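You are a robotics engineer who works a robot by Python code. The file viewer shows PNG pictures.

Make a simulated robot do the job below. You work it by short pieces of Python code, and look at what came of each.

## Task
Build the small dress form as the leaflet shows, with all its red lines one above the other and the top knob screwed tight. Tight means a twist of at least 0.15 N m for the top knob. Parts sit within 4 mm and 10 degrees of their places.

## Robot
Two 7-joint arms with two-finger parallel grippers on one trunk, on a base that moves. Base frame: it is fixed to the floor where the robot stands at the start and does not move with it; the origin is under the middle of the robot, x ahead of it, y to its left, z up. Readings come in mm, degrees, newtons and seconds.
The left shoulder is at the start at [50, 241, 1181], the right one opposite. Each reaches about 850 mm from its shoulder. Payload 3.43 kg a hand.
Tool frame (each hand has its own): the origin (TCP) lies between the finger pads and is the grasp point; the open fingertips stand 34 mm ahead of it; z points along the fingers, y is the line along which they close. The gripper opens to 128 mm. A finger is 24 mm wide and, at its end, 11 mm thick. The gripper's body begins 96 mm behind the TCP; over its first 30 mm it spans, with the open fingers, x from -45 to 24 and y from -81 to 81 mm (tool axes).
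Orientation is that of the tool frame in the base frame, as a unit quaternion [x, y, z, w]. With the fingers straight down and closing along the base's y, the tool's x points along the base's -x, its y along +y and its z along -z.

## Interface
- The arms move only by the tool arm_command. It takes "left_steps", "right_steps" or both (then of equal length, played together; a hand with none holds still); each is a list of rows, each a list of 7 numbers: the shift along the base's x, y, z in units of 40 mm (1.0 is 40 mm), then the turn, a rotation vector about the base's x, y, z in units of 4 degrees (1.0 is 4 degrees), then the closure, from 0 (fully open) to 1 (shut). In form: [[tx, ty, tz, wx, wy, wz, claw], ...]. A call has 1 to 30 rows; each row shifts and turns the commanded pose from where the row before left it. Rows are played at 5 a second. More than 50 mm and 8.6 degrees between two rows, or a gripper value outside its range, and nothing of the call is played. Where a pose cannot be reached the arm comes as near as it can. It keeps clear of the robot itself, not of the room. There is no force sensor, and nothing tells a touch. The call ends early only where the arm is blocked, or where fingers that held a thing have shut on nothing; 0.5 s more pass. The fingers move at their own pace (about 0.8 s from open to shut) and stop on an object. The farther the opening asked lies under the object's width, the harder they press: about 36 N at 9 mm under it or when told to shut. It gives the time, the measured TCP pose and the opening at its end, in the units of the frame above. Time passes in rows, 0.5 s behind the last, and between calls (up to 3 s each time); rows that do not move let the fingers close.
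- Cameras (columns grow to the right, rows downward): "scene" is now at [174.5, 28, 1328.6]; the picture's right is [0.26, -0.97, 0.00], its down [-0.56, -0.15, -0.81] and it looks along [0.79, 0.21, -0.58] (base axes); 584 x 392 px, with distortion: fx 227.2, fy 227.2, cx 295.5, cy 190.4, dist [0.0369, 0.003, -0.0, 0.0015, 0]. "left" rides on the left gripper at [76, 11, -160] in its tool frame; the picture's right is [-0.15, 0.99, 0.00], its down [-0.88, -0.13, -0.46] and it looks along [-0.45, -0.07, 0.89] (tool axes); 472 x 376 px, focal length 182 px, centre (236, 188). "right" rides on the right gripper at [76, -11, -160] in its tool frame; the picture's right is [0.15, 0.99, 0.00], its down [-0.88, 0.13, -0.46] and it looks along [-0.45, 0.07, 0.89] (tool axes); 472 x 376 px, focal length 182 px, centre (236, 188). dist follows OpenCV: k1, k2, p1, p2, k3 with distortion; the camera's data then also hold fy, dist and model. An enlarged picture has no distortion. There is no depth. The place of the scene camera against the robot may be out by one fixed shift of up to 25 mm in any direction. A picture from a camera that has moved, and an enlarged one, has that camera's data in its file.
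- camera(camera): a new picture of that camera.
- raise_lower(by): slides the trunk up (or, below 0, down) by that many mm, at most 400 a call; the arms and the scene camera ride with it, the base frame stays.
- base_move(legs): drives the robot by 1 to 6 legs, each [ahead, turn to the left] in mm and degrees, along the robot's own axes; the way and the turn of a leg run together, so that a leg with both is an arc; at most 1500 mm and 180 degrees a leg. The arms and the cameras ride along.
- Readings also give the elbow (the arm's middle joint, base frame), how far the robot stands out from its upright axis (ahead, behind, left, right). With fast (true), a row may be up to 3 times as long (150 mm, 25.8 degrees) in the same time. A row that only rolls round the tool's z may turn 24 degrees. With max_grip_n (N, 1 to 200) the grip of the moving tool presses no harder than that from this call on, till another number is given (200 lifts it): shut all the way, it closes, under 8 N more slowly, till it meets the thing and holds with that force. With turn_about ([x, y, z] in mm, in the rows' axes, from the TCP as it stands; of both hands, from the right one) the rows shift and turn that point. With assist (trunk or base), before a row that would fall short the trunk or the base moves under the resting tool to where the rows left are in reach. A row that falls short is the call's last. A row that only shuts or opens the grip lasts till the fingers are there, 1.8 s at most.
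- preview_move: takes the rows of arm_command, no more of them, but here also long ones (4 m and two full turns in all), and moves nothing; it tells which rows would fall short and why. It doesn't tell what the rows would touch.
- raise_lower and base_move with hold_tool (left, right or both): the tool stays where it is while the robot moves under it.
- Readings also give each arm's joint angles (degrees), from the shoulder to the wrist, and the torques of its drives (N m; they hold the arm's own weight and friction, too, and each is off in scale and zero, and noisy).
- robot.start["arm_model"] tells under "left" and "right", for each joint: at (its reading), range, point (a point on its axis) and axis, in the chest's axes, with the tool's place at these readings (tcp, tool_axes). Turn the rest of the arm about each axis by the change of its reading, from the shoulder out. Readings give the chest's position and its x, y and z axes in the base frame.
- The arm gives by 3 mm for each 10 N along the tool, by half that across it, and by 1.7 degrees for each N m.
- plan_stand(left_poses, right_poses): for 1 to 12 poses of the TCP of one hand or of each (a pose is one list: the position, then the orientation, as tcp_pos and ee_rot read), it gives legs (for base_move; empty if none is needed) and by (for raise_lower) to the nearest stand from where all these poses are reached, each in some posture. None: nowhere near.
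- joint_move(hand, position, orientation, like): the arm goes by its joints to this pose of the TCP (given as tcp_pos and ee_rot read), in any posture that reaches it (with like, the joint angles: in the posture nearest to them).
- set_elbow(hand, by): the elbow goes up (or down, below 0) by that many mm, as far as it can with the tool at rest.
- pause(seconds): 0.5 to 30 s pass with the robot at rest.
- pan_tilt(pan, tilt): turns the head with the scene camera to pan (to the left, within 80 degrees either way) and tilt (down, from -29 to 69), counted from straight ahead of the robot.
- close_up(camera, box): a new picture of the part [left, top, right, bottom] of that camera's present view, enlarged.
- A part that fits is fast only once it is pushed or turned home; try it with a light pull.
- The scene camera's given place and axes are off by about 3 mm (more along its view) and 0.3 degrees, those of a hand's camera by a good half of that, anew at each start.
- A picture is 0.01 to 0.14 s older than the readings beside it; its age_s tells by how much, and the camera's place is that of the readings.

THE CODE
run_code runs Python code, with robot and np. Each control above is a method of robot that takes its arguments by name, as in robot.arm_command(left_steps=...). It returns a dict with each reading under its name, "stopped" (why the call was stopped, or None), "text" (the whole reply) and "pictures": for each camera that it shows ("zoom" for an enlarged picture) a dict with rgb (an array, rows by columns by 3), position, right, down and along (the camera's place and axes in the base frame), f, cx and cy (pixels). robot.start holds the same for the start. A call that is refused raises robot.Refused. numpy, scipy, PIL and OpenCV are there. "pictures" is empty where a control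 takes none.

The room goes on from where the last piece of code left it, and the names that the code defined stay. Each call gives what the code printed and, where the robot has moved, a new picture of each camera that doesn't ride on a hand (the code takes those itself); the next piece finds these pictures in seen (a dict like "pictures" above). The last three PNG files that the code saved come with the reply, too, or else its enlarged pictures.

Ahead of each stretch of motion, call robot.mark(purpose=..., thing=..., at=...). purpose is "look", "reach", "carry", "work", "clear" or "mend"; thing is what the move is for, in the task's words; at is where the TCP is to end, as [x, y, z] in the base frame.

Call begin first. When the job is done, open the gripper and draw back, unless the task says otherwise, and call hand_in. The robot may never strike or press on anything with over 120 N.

Request:
begin()

```text
The code runs in /workdir/runs/start0.
time_s: 0.0
left_tcp_pos: [334.0, 166.0, 1159.4]
left_ee_rot: [-0.001, 1.0, 0.0, 0.001]
left_opening: 128.0
left_joint angles: [124.4, 44.2, -86.7, 114.6, 124.5, -103.3, 75.4]
left_joint torques: [9.44, -0.99, 4.78, -3.03, 0.09, 0.06, 0.01]
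left_elbow: [245.0, 440.7, 1314.6]
right_tcp_pos: [444.8, -246.6, 1205.4]
right_ee_rot: [0.0, 1.0, 0.001, 0.001]
right_opening: 127.9
right_joint angles: [121.2, 42.9, -86.7, 86.3, -67.1, 115.2, -130.7]
right_joint torques: [10.47, -4.87, 2.69, -0.36, 0.16, 0.05, 0.03]
right_elbow: [254.7, -439.8, 1305.6]
trunk travel left (down, up): [-352.0, 49.0]
robot x, y, heading: [-1.7, -0.5, -0.4]
stands out: [492.0, 280.0, 503.0, 502.0]
chest position: [-1.3, 0.2, 1181.8]
chest axes: [[1.0, 0.0, 0.0], [0.0, 1.0, 0.0], [0.0, 0.0, 1.0]]
head pan, tilt: [15.0, 35.5]
at 0 s; pictures: scene
```

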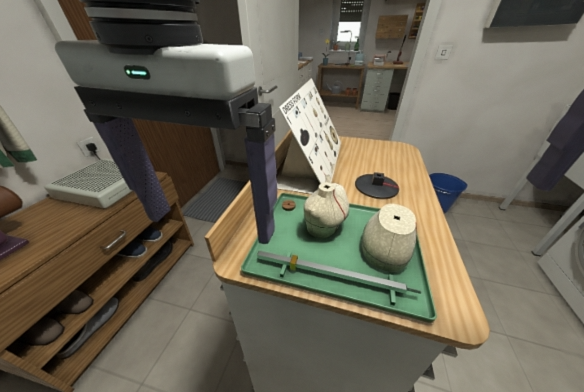

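```python
from PIL import Image
import json
print(robot.start.keys())
print({k:v for k,v in robot.start['pictures']['scene'].items() if k!='rgb'})
print(robot.start['arm_model'])
def sv(p,name,s=1):
    im=Image.fromarray(np.asarray(p['rgb']).astype(np.uint8))
    if s!=1: im=im.resize((int(im.width*s),int(im.height*s)),Image.LANCZOS)
    im.save(name)
r=robot.close_up(camera='scene',box=[260,70,380,200]); print(r['text']); sv(r['pictures']['zoom'],'a.png')
print({k:v for k,v in r['pictures']['zoom'].items() if k!='rgb'})
r=robot.close_up(camera='scene',box=[230,160,450,330]); sv(r['pictures']['zoom'],'b.png')
r=robot.camera(camera='left'); sv(r['pictures']['left'],'c.png',2)
```

```text
dict_keys(['stopped', 'text', 'time_s', 'left_tcp_pos', 'left_ee_rot', 'left_opening', 'left_joint angles', 'left_joint torques', 'left_elbow', 'right_tcp_pos', 'right_ee_rot', 'right_opening', 'right_joint angles', 'right_joint torques', 'right_elbow', 'trunk travel left (down, up)', 'robot x, y, heading', 'stands out', 'chest position', 'chest axes', 'head pan, tilt', 'pictures', 'arm_model'])
{'position': array([ 174.5,   28. , 1328.6]), 'right': array([ 0.2583, -0.9661,  0.    ]), 'down': array([-0.5605, -0.1499, -0.8145]), 'along': array([ 0.7868,  0.2104, -0.5802]), 'f': 227.2, 'cx': 295.5, 'cy': 190.4, 'fy': 227.2, 'dist': array([ 0.0369,  0.003 , -0.    ,  0.0015,  0.    ]), 'model': 'radial', 'age_s': 0.106}
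{'left': {'at': [124.36, 44.18, -86.74, 114.65, 124.49, -103.27, 75.44], 'range': [[-66.0, 170.0], [-23.0, 147.0], [-147.0, 147.0], [2.0, 144.0], [-164.0, 164.0], [-115.0, 115.0], [-172.0, 172.0]], 'point': [[50.0, 176.8, 0.0], [50.0, 241.2, 0.0], [105.1, 306.0, 37.6], [244.4, 442.9, 134.3], [283.3, 359.2, 167.4], [333.4, 167.2, 214.5], [333.5, 167.1, 159.5]], 'axis': [[0.0, -1.0, 0.0], [-0.5644, 0.0, 0.8255], [-0.592, -0.6969, -0.4047], [0.5962, -0.0408, -0.8018], [-0.246, 0.9414, -0.2308], [-0.9675, -0.2529, -0.0003], [-0.0006, 0.0011, 1.0]], 'slides': [False, False, False, False, False, False, False], 'tcp': [333.6, 166.9, -21.5], 'tool_axes': [[-1.0, -0.0016, -0.0006], [-0.0016, 1.0, -0.0011], [0.0006, -0.0011, -1.0]]}, 'right': {'at': [121.23, 42.92, -86.67, 86.3, -67.07, 115.16, -130.74], 'range': [[-66.0, 170.0], [-23.0, 147.0], [-147.0, 147.0], [2.0, 144.0], [-164.0, 164.0], [-115.0, 115.0], [-172.0, 172.0]], 'point': [[50.0, -176.7, 0.0], [50.0, -241.1, 0.0], [108.2, -304.5, 35.3], [255.2, -437.6, 125.8], [323.6, -386.3, 173.7], [444.0, -246.4, 260.6], [444.1, -246.4, 205.6]], 'axis': [[0.0, -1.0, 0.0], [0.5185, 0.0, -0.8551], [0.6262, -0.6809, 0.3797], [-0.5515, -0.0426, 0.8331], [0.5904, 0.6857, 0.4258], [-0.7577, 0.6526, -0.0004], [0.0008, 0.0003, -1.0]], 'slides': [False, False, False, False, False, False, False], 'tcp': [444.2, -246.4, 24.6], 'tool_axes': [[-1.0, 0.0, -0.0008], [0.0, 1.0, 0.0003], [0.0008, 0.0003, -1.0]]}}
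3.04 times; it has an f, cx and cy of its own
{'position': array([ 174.5,   28. , 1328.6]), 'right': array([ 0.2583, -0.9661,  0.    ]), 'down': array([-0.5605, -0.1499, -0.8145]), 'along': array([ 0.7868,  0.2104, -0.5802]), 'f': 691.2, 'cx': 218.3, 'cy': 362.3, 'age_s': 0.106}
at 0 s; pictures: a.png, b.png, c.png
```

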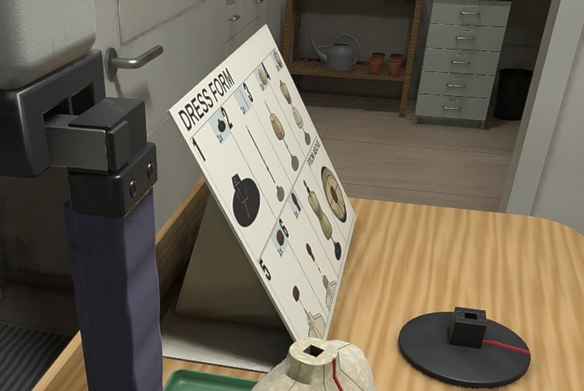

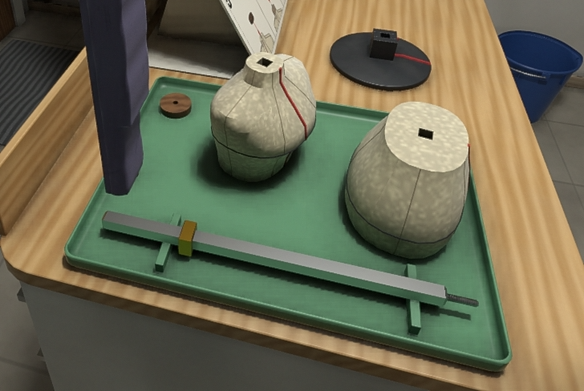

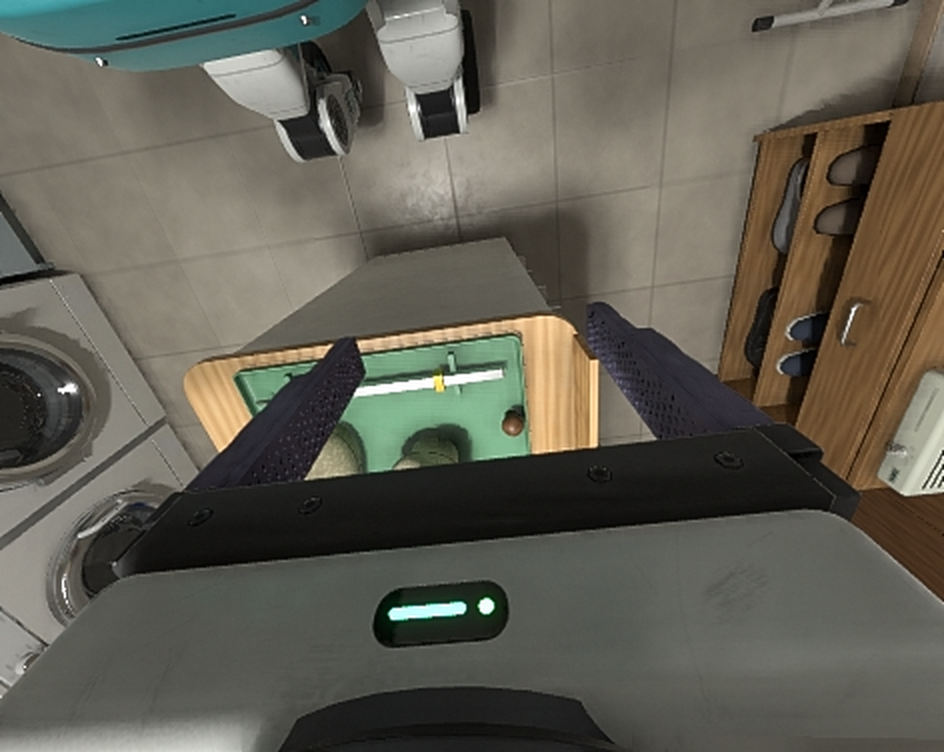

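```python
import cv2
def zoom(box,cam='scene'):
    r=robot.close_up(camera=cam,box=list(map(float,box))); 
    return r['pictures']['zoom']
def ray(p,u,v):
    if 'dist' in p and p.get('dist') is not None:
        K=np.array([[p['f'],0,p['cx']],[0,p.get('fy',p['f']),p['cy']],[0,0,1]])
        x,y=cv2.undistortPoints(np.array([[[u,v]]],float),K,np.array(p['dist'],float))[0,0]
    else:
        x=(u-p['cx'])/p['f']; y=(v-p['cy'])/p['f']
    d=np.array(p['along'])+x*np.array(p['right'])+y*np.array(p['down'])
    return np.array(p['position'],float),d/np.linalg.norm(d)
def proj(p,P):
    P=np.atleast_2d(np.array(P,float))-np.array(p['position'])
    x=P@np.array(p['right']);y=P@np.array(p['down']);z=P@np.array(p['along'])
    x=x/z;y=y/z
    if 'dist' in p and p.get('dist') is not None:
        k1,k2,p1,p2,k3=p['dist'];r2=x*x+y*y
        c=1+k1*r2+k2*r2*r2+k3*r2**3
        x,y=x*c+2*p1*x*y+p2*(r2+2*x*x), y*c+p1*(r2+2*y*y)+2*p2*x*y
    return np.stack([p['cx']+p['f']*x,p['cy']+p.get('fy',p['f'])*y],-1)
def onz(p,u,v,z):
    o,d=ray(p,u,v); return o+d*(z-o[2])/d[2]
z1=zoom([270,72,367,137]); z2=zoom([280,125,377,190])
print(z1['f'],z2['f'],z1['rgb'].shape)
sv(z1,'a.png',2); sv(z2,'b.png',2)
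r=robot.camera(camera='right'); sv(r['pictures']['right'],'c.png',2); R0=r['pictures']['right']
L0=robot.camera(camera='left')['pictures']['left']
S0=robot.start['pictures']['scene']
```

```text
1375.4 1372.0 (391, 584, 3)
at 0 s; pictures: a.png, b.png, c.png
```

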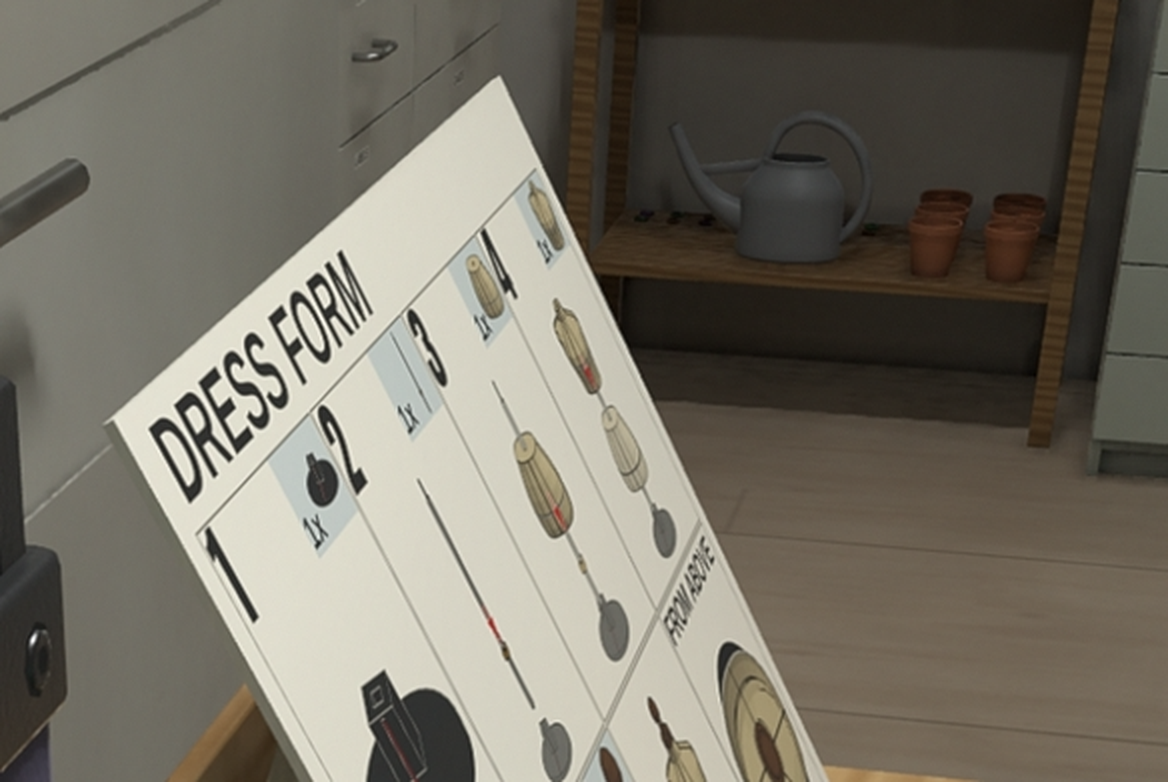

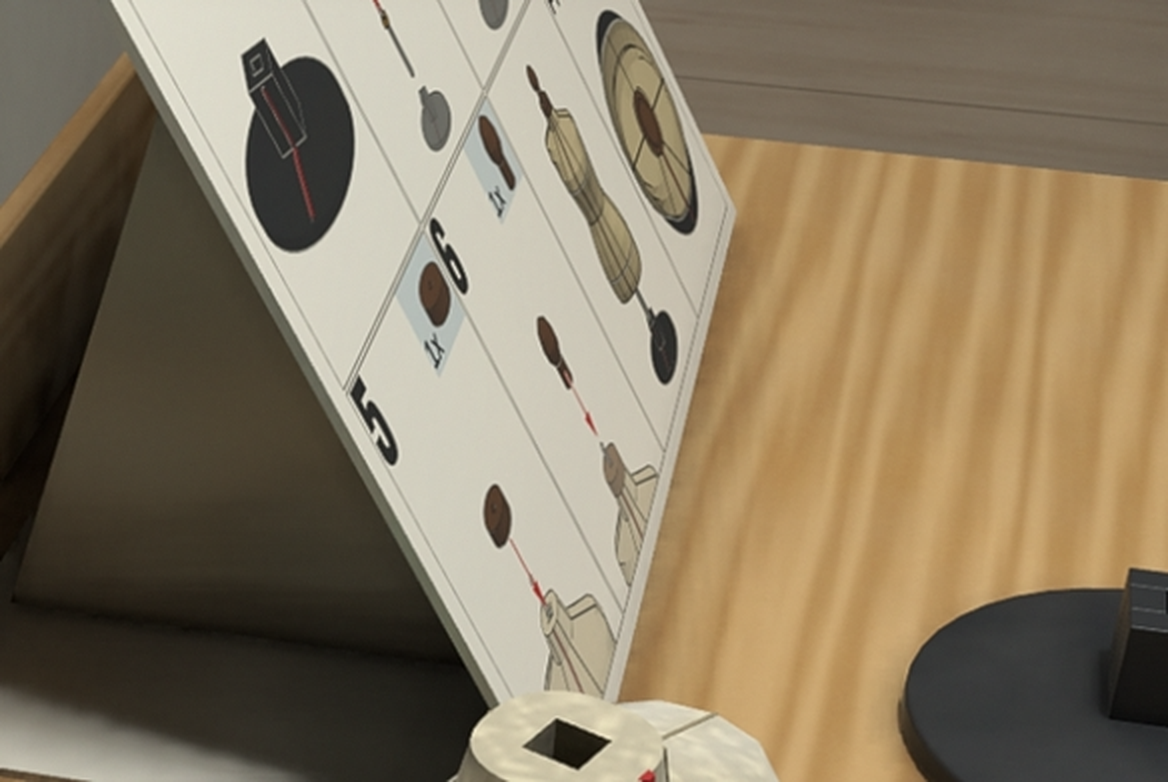

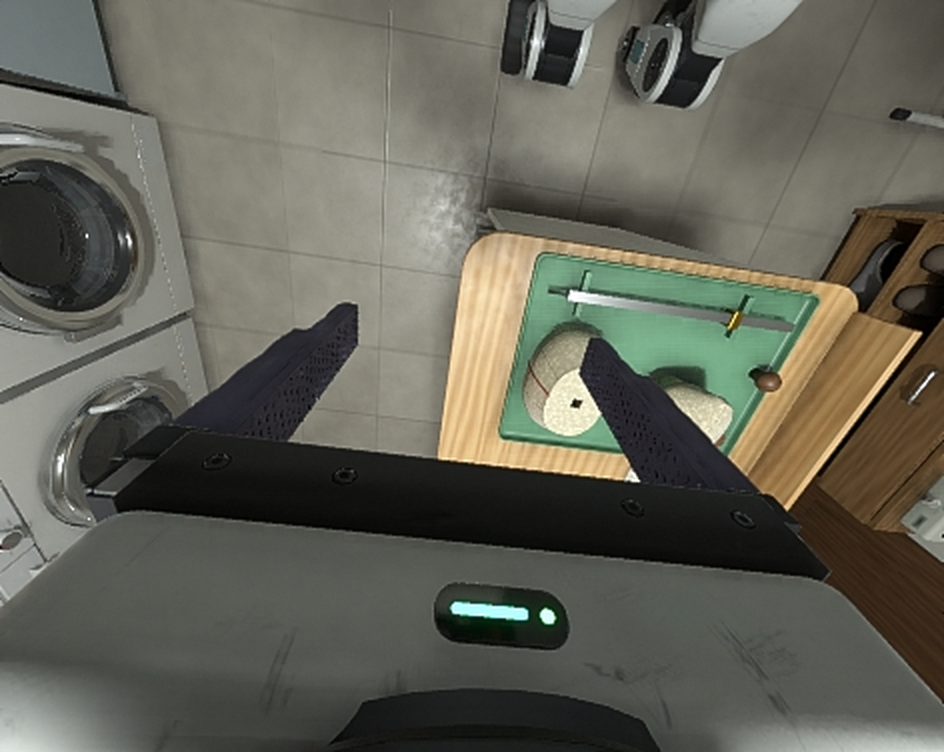

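```python
def norm_xy(p,u,v): return np.array([(u-p['cx'])/p['f'],(v-p['cy'])/p['f']])
TL=norm_xy(z1,114/2,420/2);TR=norm_xy(z1,499/2,76/2);BR=norm_xy(z2,736/2,208/2)
def inter(a,b,c,d):
    l1=np.cross([*a,1],[*b,1]);l2=np.cross([*c,1],[*d,1]);x=np.cross(l1,l2);return x[:2]/x[2]
BL=inter(TL,norm_xy(z2,497/2,700/2),BR,norm_xy(z2,617/2,700/2))
W,H=1500,1060
Hm=cv2.getPerspectiveTransform(np.float32([[0,0],[W,0],[W,H],[0,H]]),np.float32([TL,TR,BR,BL]))
out=np.zeros((H,W,3),np.uint8)
for z in (z1,z2):
    K=np.array([[z['f'],0,z['cx']],[0,z['f'],z['cy']],[0,0,1]])
    w=cv2.warpPerspective(z['rgb'],K@Hm,(W,H),flags=cv2.INTER_CUBIC|cv2.WARP_INVERSE_MAP)
    m=cv2.warpPerspective(np.full(z['rgb'].shape[:2],255,np.uint8),K@Hm,(W,H),flags=cv2.INTER_NEAREST|cv2.WARP_INVERSE_MAP)
    m=cv2.erode(m,np.ones((15,15),np.uint8))
    out[m>0]=w[m>0]
Image.fromarray(out).save('a.png')
zr=zoom([340,160,418,222],'right'); sv(zr,'b.png',2)
zl=zoom([216,180,294,242],'left'); sv(zl,'c.png',2)
```

```text
at 0 s; pictures: a.png, b.png, c.png
```

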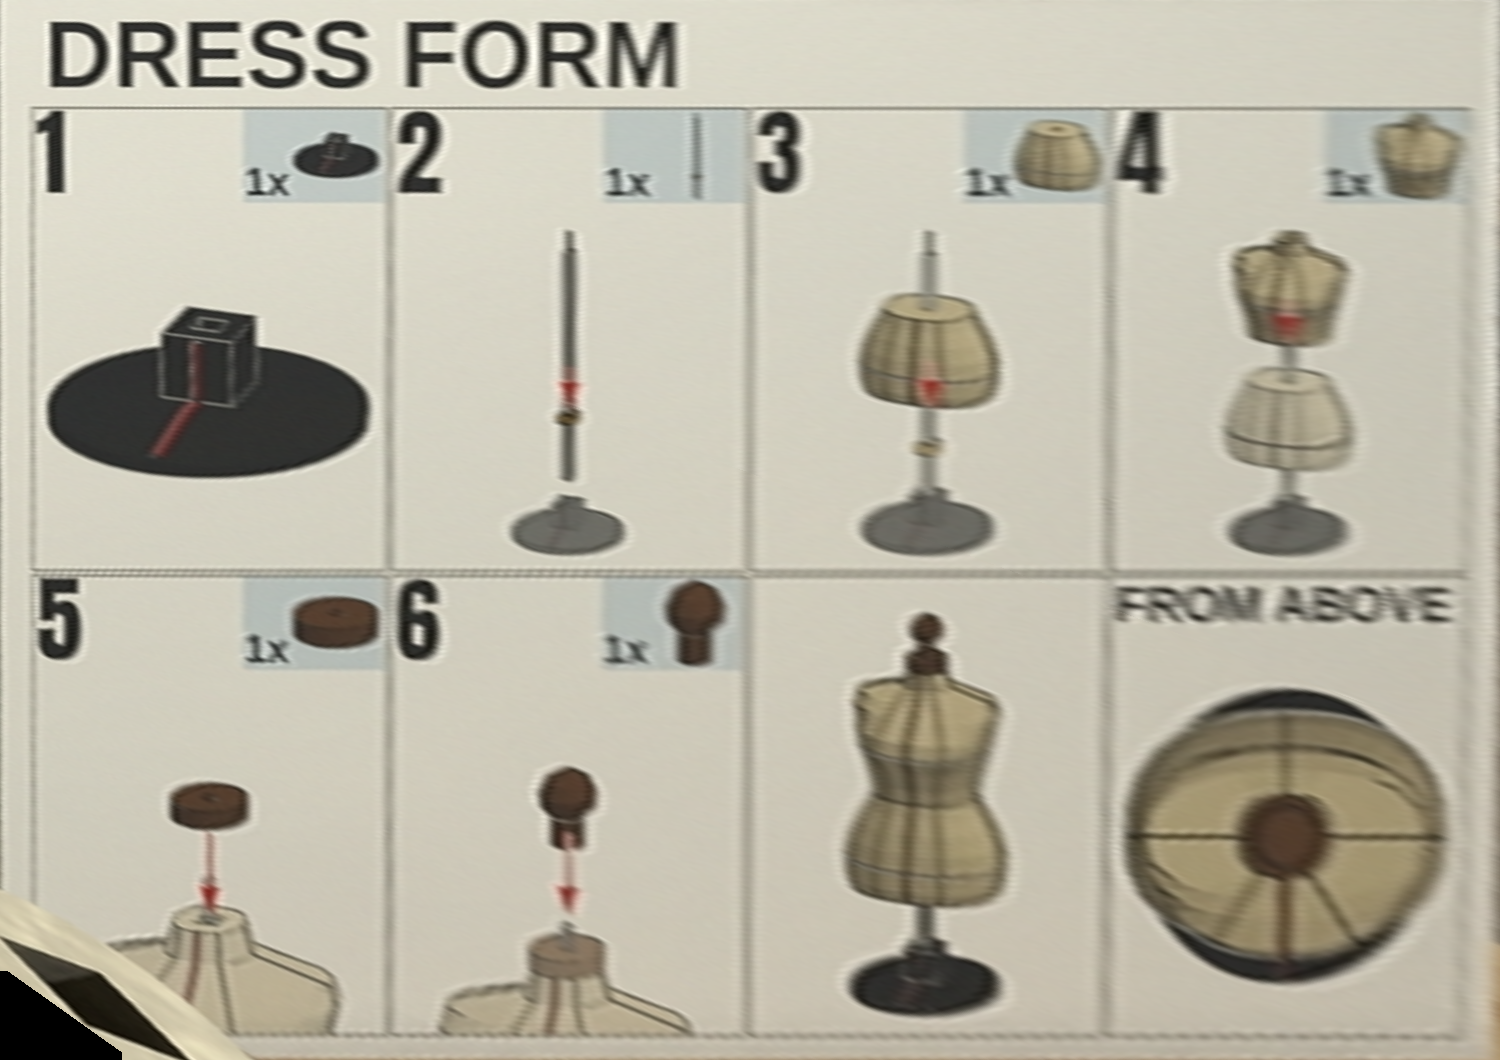

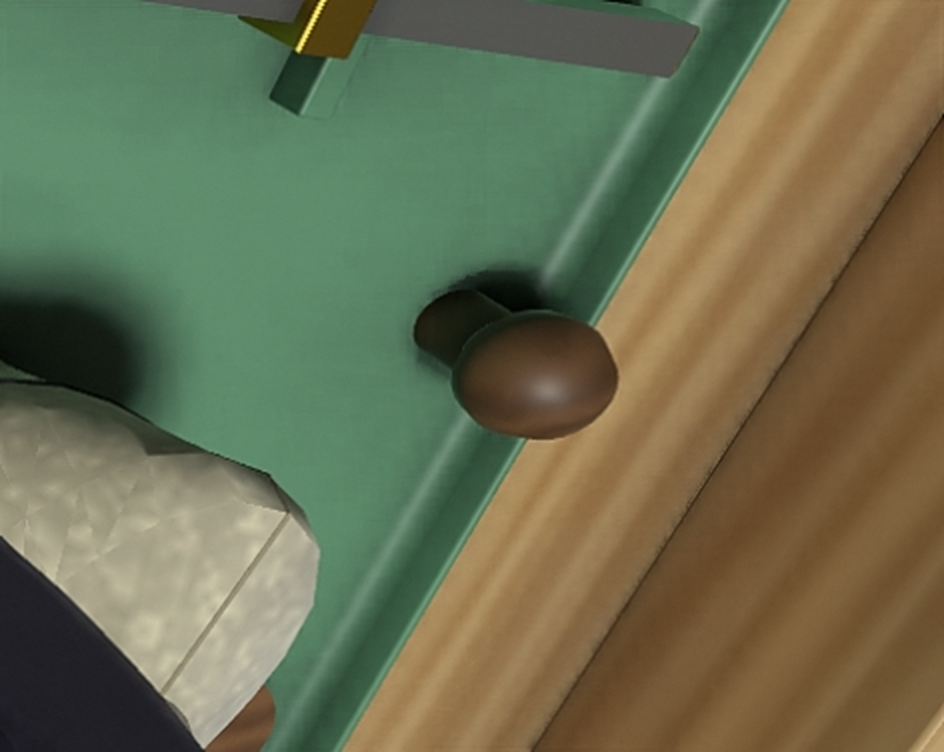

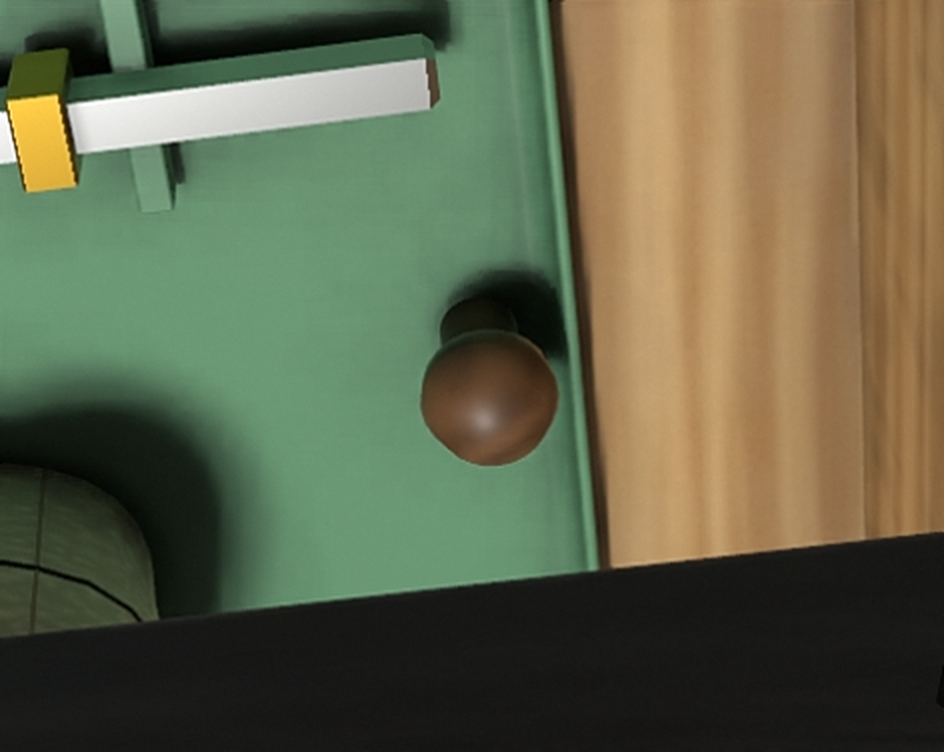

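```python
def zc(u,v,cam='scene',k=6):
    w,h=(584,392) if cam=='scene' else (472,376)
    a=w/k/2;b=h/k/2
    u=min(max(u,a),w-a);v=min(max(v,b),h-b)
    return zoom([u-a,v-b,u+a,v+b],cam)
sA=zc(283,258); sB=zc(400,292); rB=zc(290,150,'right')
sv(sA,'a.png',2);sv(sB,'b.png',2);sv(rB,'c.png',2)
for p in (sA,rB,zr,zl): print({k:v for k,v in p.items() if k!='rgb'})
```

```text
{'position': array([ 174.5,   28. , 1328.6]), 'right': array([ 0.2583, -0.9661,  0.    ]), 'down': array([-0.5605, -0.1499, -0.8145]), 'along': array([ 0.7868,  0.2104, -0.5802]), 'f': 1365.0, 'cx': 367.0, 'cy': -208.0, 'age_s': 0.106}
{'position': array([ 368.9, -258.1, 1363.8]), 'right': array([-1.468e-01,  9.891e-01,  4.000e-04]), 'down': array([0.8807, 0.1306, 0.4555]), 'along': array([ 0.4504,  0.0672, -0.8902]), 'f': 1094.1, 'cx': -88.3, 'cy': 416.2, 'age_s': 0.095}
{'position': array([ 368.9, -258.1, 1363.8]), 'right': array([-1.468e-01,  9.891e-01,  4.000e-04]), 'down': array([0.8807, 0.1306, 0.4555]), 'along': array([ 0.4504,  0.0672, -0.8902]), 'f': 1102.5, 'cx': -629.3, 'cy': 169.8, 'age_s': 0.095}
{'position': array([ 257.4,  179.1, 1318. ]), 'right': array([ 1.439e-01,  9.896e-01, -8.000e-04]), 'down': array([ 0.8808, -0.1277,  0.456 ]), 'along': array([ 0.4512, -0.0664, -0.89  ]), 'f': 1102.5, 'cx': 121.0, 'cy': 48.8, 'age_s': 0.096}
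at 0 s; pictures: a.png, b.png, c.png
```

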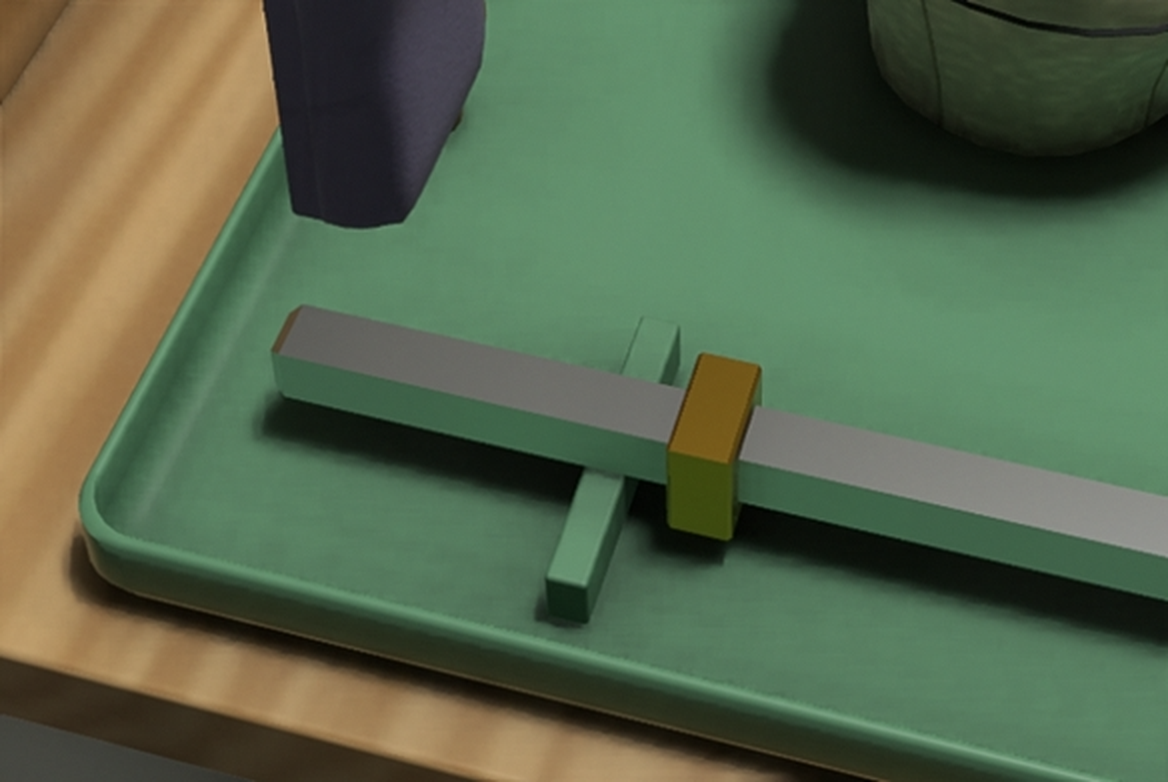

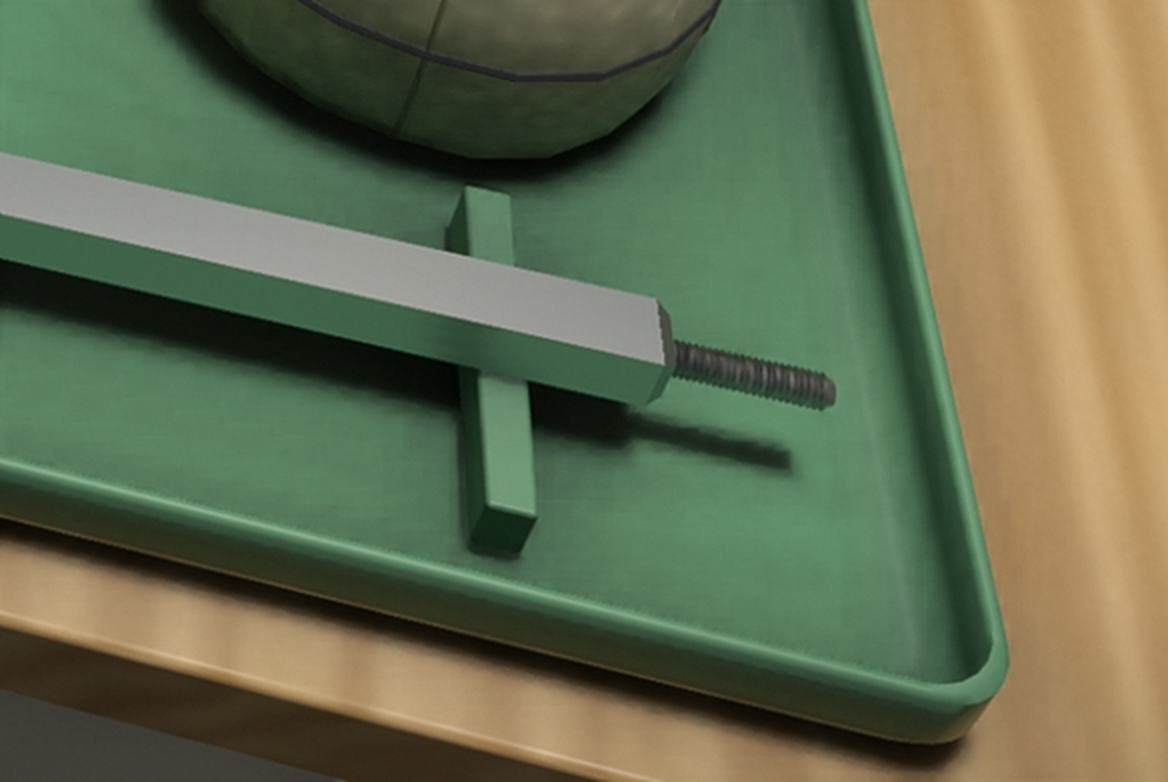

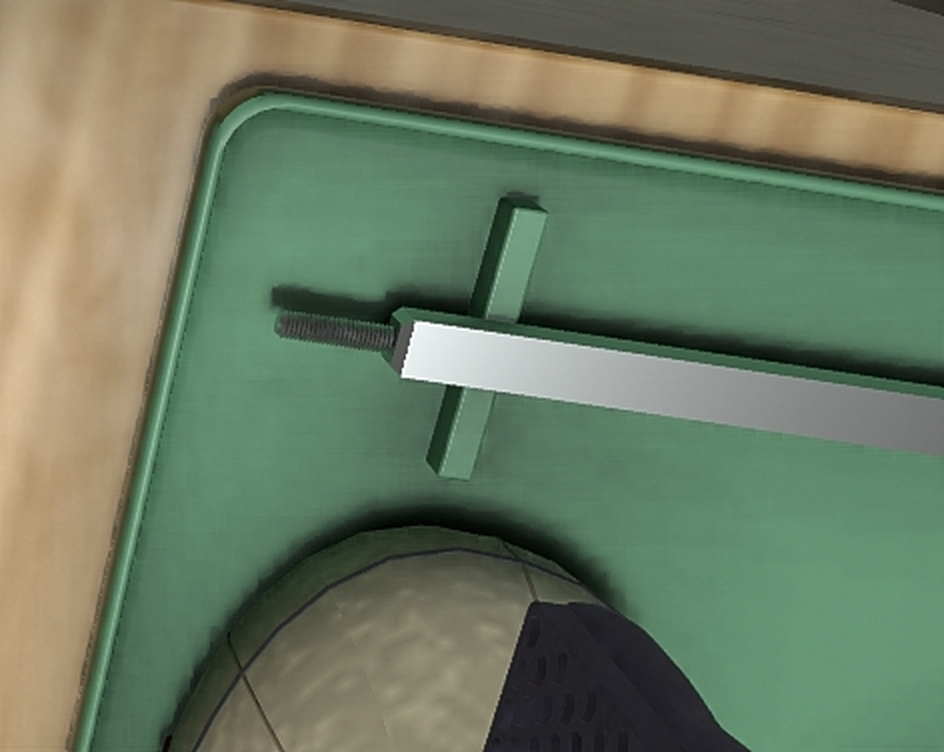

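```python
sC=zc(378,185); sD=zc(390,238,k=5); sE=zc(315,210,k=5.5)
sv(sC,'a.png',2);sv(sD,'b.png',2);sv(sE,'c.png',2)
```

```text
at 0 s; pictures: a.png, b.png, c.png
```

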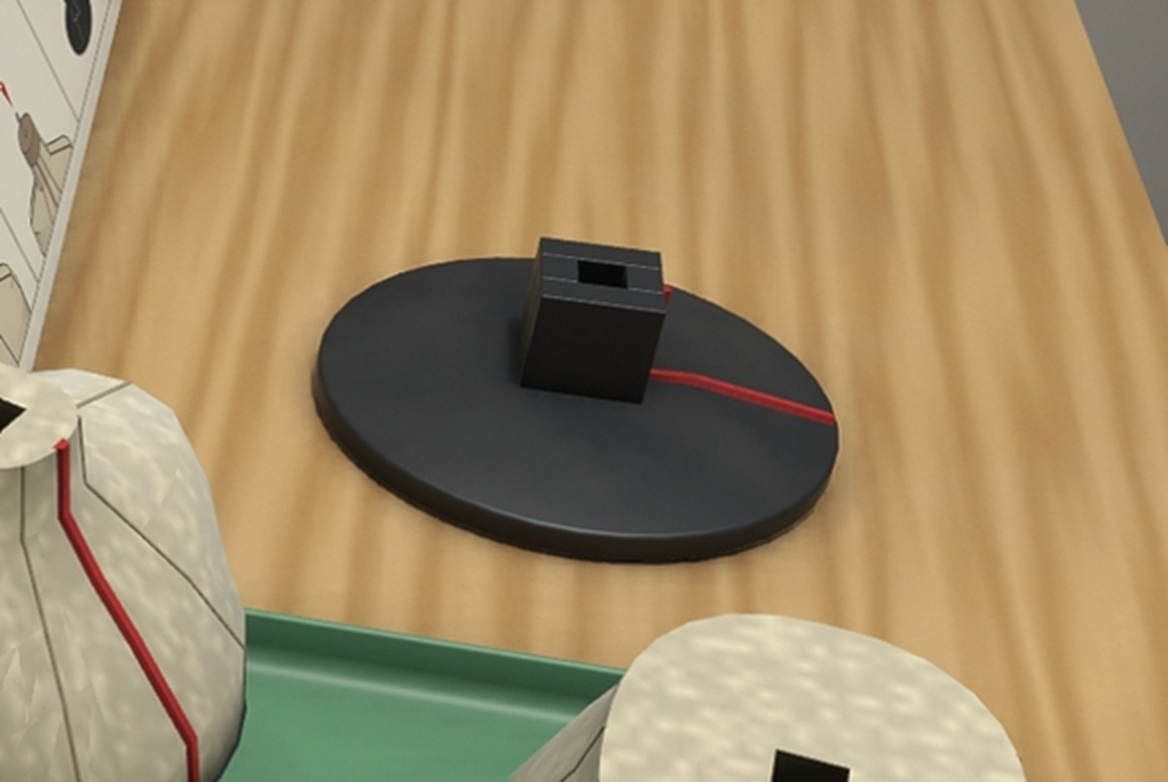

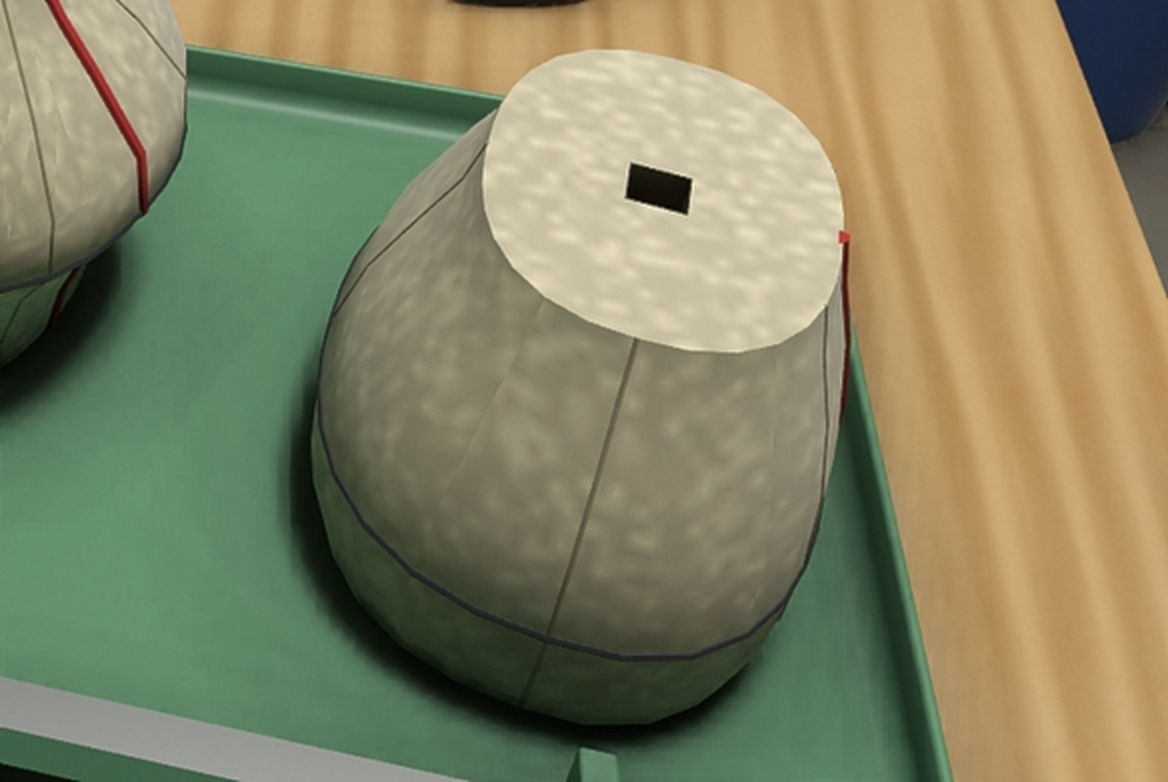

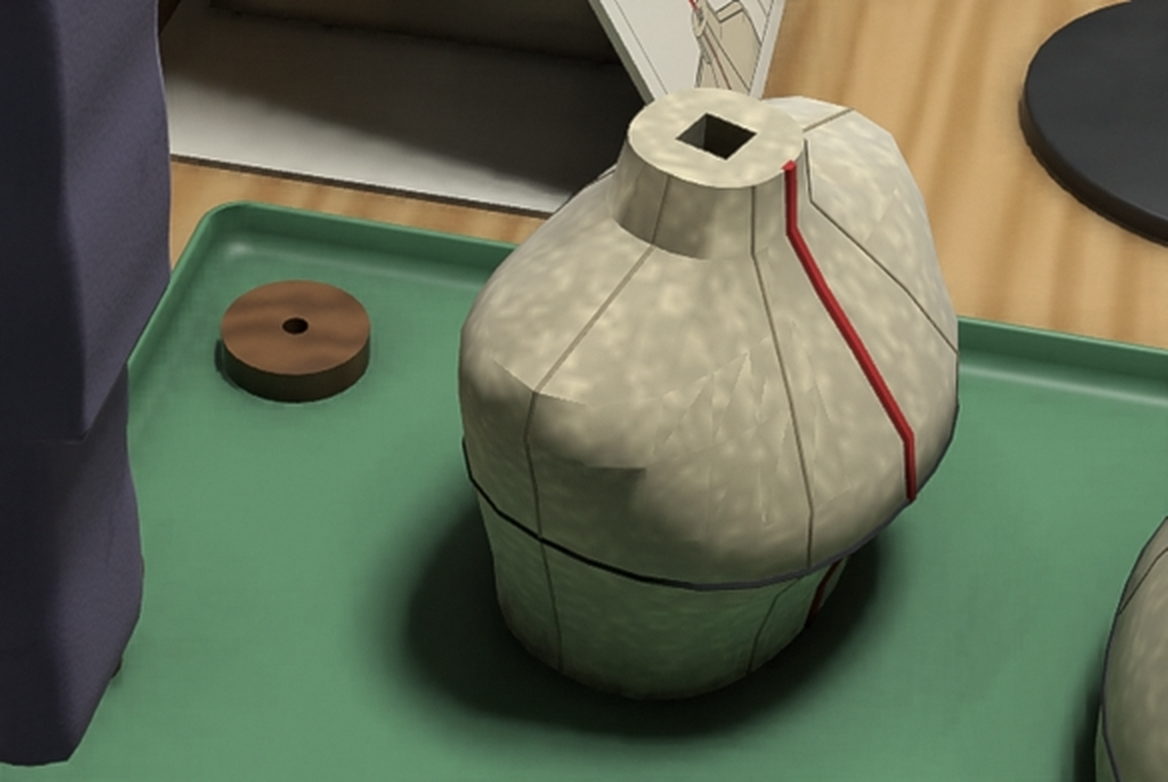

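```python
rD=zc(284,190,'right',k=5.5); rA=zc(380,160,'right'); lB=zc(150,195,'left')
sv(rD,'a.png',2);sv(rA,'b.png',2);sv(lB,'c.png',2)
```

```text
at 0 s; pictures: a.png, b.png, c.png
```

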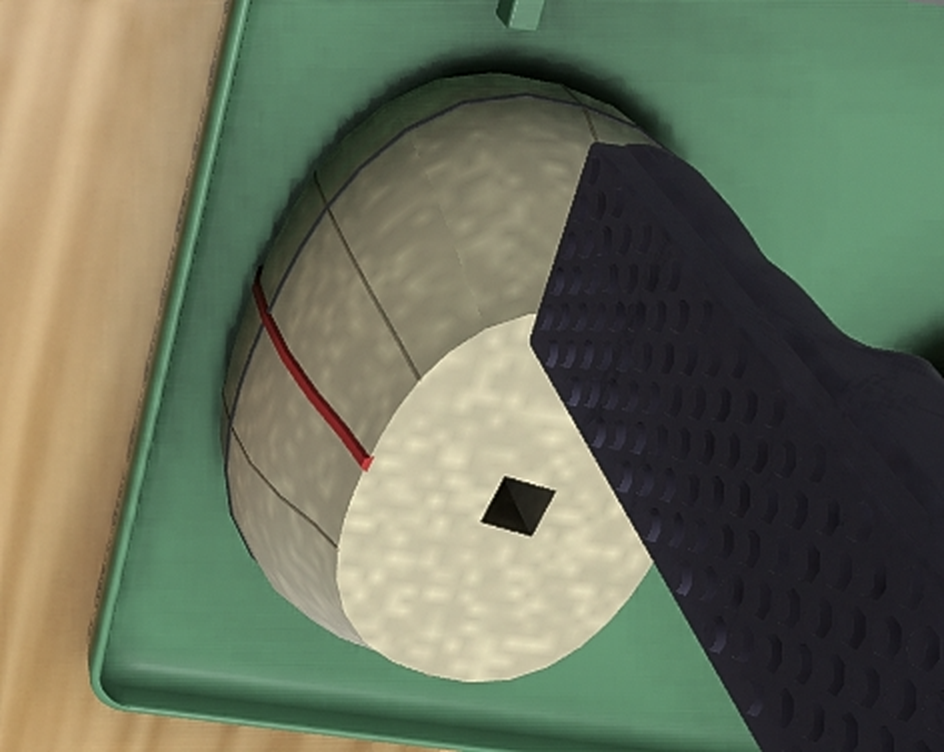

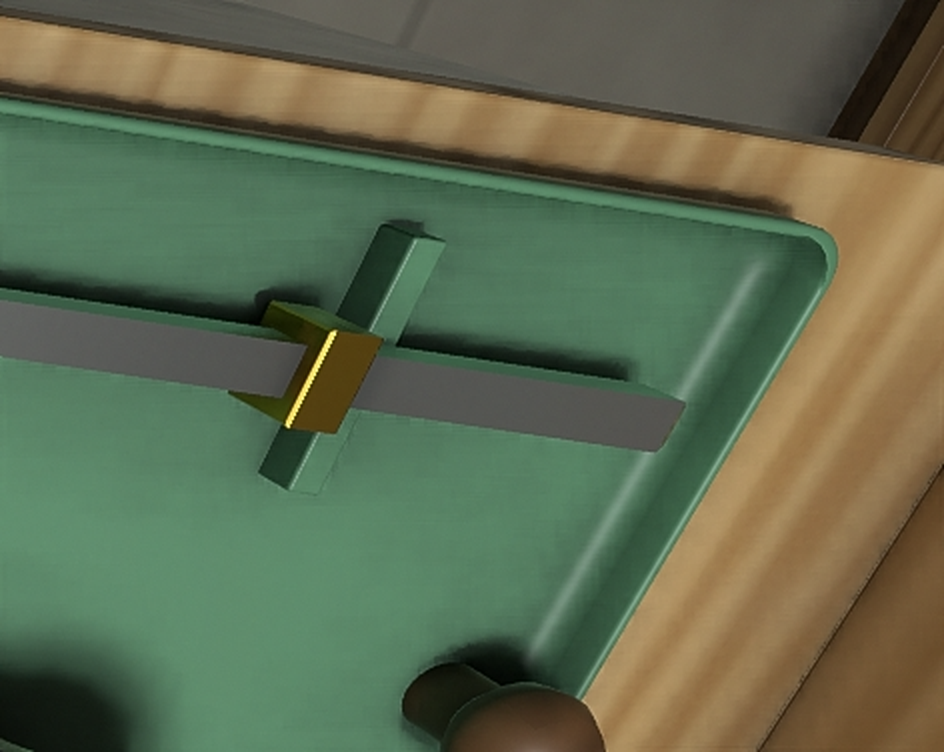

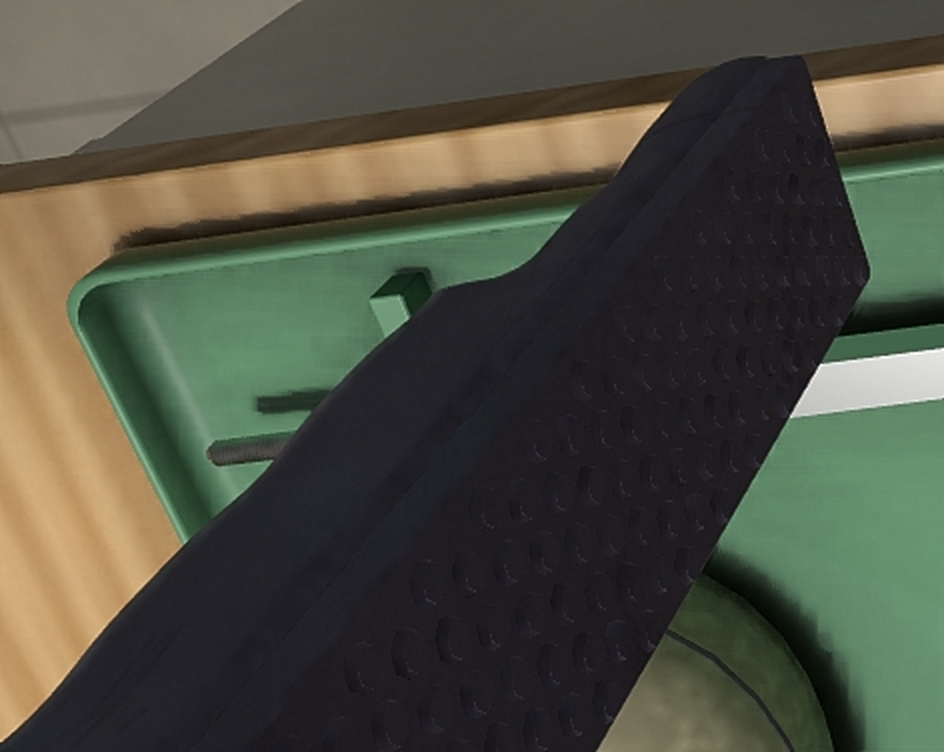

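```python
from scipy.optimize import least_squares
from scipy.spatial.transform import Rotation as Rot
np.set_printoptions(precision=2,suppress=True,linewidth=150)
def tri(obs):
    A=np.zeros((3,3));b=np.zeros(3);R=[]
    for p,U,V in obs:
        o,d=ray(p,U/2,V/2);M=np.eye(3)-np.outer(d,d);A+=M;b+=M@o;R.append((o,M))
    X=np.linalg.solve(A,b);return X,np.array([np.linalg.norm(M@(X-o)) for o,M in R])
PT={
'pb_near':dict(s=(sA,279,353),l=(zl,426,59),r=(rA,684,402)),
'pb_far':dict(s=(sA,302,306),l=(zl,429,109),r=(rA,656,451)),
'c_n+':dict(s=(sA,668,448),l=(zl,62,93),r=(rA,382,338)),
'c_n-':dict(s=(sA,733,461),l=(zl,8,99),r=(rA,334,331)),
'c_f+':dict(s=(sA,701,353),l=(zl,77,186),r=(rA,335,433)),
'c_f-':dict(s=(sA,762,365),l=(zl,27,191),r=(rA,288,428)),
'pt_far':dict(s=(sB,657,299),r=(rB,401,377)),
'pt_near':dict(s=(sB,664,366),r=(rB,414,321)),
'tip':dict(s=(sB,835,392),r=(rB,275,323),l=(lB,208,455)),
'sup+':dict(s=(sB,485,504),r=(rB,547,210),l=(lB,402,293)),
'sup-':dict(s=(sB,536,515),r=(rB,514,206),l=(lB,371,297)),
'sup2f+':dict(s=(sA,642,317),l=(zl,173,209),r=(rA,319,494)),
'sup2f-':dict(s=(sA,680,324),l=(zl,141,212),r=(rA,290,490)),
'h++':dict(s=(sD,631,162),r=(rD,532,537)),
'h+-':dict(s=(sD,693,178),r=(rD,481,522)),
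'h--':dict(s=(sD,689,215),r=(rD,505,476)),
'h-+':dict(s=(sD,625,198),r=(rD,556,491)),
}
for k,v in PT.items():
    s=f"{k:8s} all {tri(list(v.values()))}"
    if 'l' in v: s+=f" lr {tri([v['l'],v['r']])}"
    print(s)
```

```text
pb_near  all (array([464.38, 188.67, 912.77]), array([10.74,  4.57,  6.87])) lr (array([463.09, 187.49, 904.85]), array([0.29, 0.29]))
pb_far   all (array([475.58, 188.3 , 913.25]), array([10.73,  4.51,  6.84])) lr (array([474.45, 186.85, 905.62]), array([0.31, 0.31]))
c_n+     all (array([460.1 , 113.21, 916.13]), array([10.55,  4.8 ,  6.58])) lr (array([458.3 , 111.57, 908.68]), array([0.15, 0.15]))
c_n-     all (array([460.  , 101.71, 916.51]), array([10.45,  5.05,  6.32])) lr (array([458.11, 100.26, 909.  ]), array([0.04, 0.04]))
c_f+     all (array([481.37, 112.73, 916.99]), array([10.43,  4.58,  6.54])) lr (array([479.85, 110.89, 909.89]), array([0.26, 0.26]))
c_f-     all (array([481.61, 101.77, 916.84]), array([10.28,  4.94,  6.16])) lr (array([480.02, 100.17, 909.65]), array([0.06, 0.06]))
pt_far   all (array([ 478.3 , -116.31,  914.68]), array([6.47, 6.47]))
pt_near  all (array([ 466.73, -116.45,  913.62]), array([6.51, 6.51]))
tip      all (array([ 471.23, -143.54,  905.2 ]), array([8.7 , 4.68, 5.12])) lr (array([ 469.17, -145.64,  898.54]), array([0.19, 0.19]))
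sup+     all (array([441.79, -90.26, 897.22]), array([9.05, 5.37, 4.69])) lr (array([439.28, -92.38, 890.83]), array([0.18, 0.18]))
sup-     all (array([441.9 , -97.59, 897.28]), array([8.96, 5.16, 4.89])) lr (array([439.41, -99.54, 890.73]), array([0.07, 0.07]))
sup2f+   all (array([499.65, 129.78, 900.08]), array([10.55,  4.85,  6.42])) lr (array([498.32, 128.15, 892.66]), array([0.06, 0.06]))
sup2f-   all (array([499.61, 122.48, 900.2 ]), array([10.53,  5.07,  6.28])) lr (array([498.24, 121.01, 892.65]), array([0.09, 0.09]))
h++      all (array([593.14, -87.68, 986.47]), array([7.75, 7.75]))
h+-      all (array([ 590.68, -100.31,  986.92]), array([7.69, 7.69]))
h--      all (array([578.27, -98.33, 986.8 ]), array([7.55, 7.55]))
h-+      all (array([580.87, -85.64, 986.15]), array([7.75, 7.75]))
at 0 s; pictures: none, as the robot has not moved
```

```python
CORR={'s':np.zeros(6),'l':np.zeros(6),'r':np.zeros(6)}
def corr(p,c):
    # c: shift (camera axes, mm), rotation (camera axes, deg)
    q=dict(p);B=np.array([p['right'],p['down'],p['along']],float).T
    U,_,Vt=np.linalg.svd(B);B=U@Vt
    q['position']=np.array(p['position'])+B@c[:3]
    B2=B@Rot.from_rotvec(np.radians(c[3:6])).as_matrix()
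    q['right'],q['down'],q['along']=B2.T
    return q
keys=list(PT)
X0=np.array([tri(list(PT[k].values()))[0] for k in keys])
def res(x):
    C={'s':x[:6],'l':x[6:12],'r':x[12:18]};X=x[18:].reshape(-1,3);r=[]
    for k,P in zip(keys,X):
        for c,(p,U,V) in PT[k].items():
            r+=list((proj(corr(p,C[c]),P)[0]-[U/2,V/2])/0.7)
    r+=list(x[:3]/15)+list(x[3:6]/0.3)+list(x[6:9]/1.5)+list(x[9:12]/0.17)+list(x[12:15]/1.5)+list(x[15:18]/0.17)
    return np.array(r)
sol=least_squares(res,np.r_[np.zeros(18),X0.ravel()]);x=sol.x
print(sol.cost,x[:18].reshape(3,6))
CORR={'s':x[:6],'l':x[6:12],'r':x[12:18]}
print(corr(S0,CORR['s'])['position']-S0['position'])
for k,P in zip(keys,x[18:].reshape(-1,3)): print(k,P)
def S(p): return corr(p,CORR['s'])
def Rr(p): return corr(p,CORR['r'])
def Ll(p): return corr(p,CORR['l'])
def oz(p,U,V,z): return onz(p,U/2,V/2,z)
for z in (874,877,880):
    print(z,'support foot',oz(S(sB),521,553,z),oz(S(sA),586,620,z))
```

```text
16.219323142492815 [[ 2.79 17.9   2.77  0.06  0.14 -0.22]
 [-0.02  0.19 -0.82  0.    0.03 -0.08]
 [-0.   -0.05  0.71  0.02 -0.04  0.11]]
[ -7.13  -4.79 -16.18]
pb_near [464.05 187.87 903.63]
pb_far [475.41 187.58 903.97]
c_n+ [459.19 111.56 908.12]
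c_n- [458.99  99.93 908.73]
c_f+ [480.7  111.19 908.75]
c_f- [480.83 100.09 908.81]
pt_far [ 475.46 -118.11  904.09]
pt_near [ 463.76 -118.16  903.16]
tip [ 469.48 -145.9   898.59]
sup+ [439.81 -92.35 891.03]
sup- [439.9  -99.75 891.12]
sup2f+ [499.26 128.39 891.52]
sup2f- [499.16 120.99 891.79]
h++ [592.17 -89.73 975.63]
h+- [ 589.81 -102.41  975.92]
h-- [ 577.19 -100.36  975.86]
h-+ [579.72 -87.62 975.34]
874 support foot [ 443.83 -101.92  874.  ] [444.56 123.05 874.  ]
877 support foot [ 441.94 -101.07  877.  ] [442.66 122.37 877.  ]
880 support foot [ 440.05 -100.21  880.  ] [440.77 121.69 880.  ]
at 0 s; pictures: none, as the robot has not moved
```

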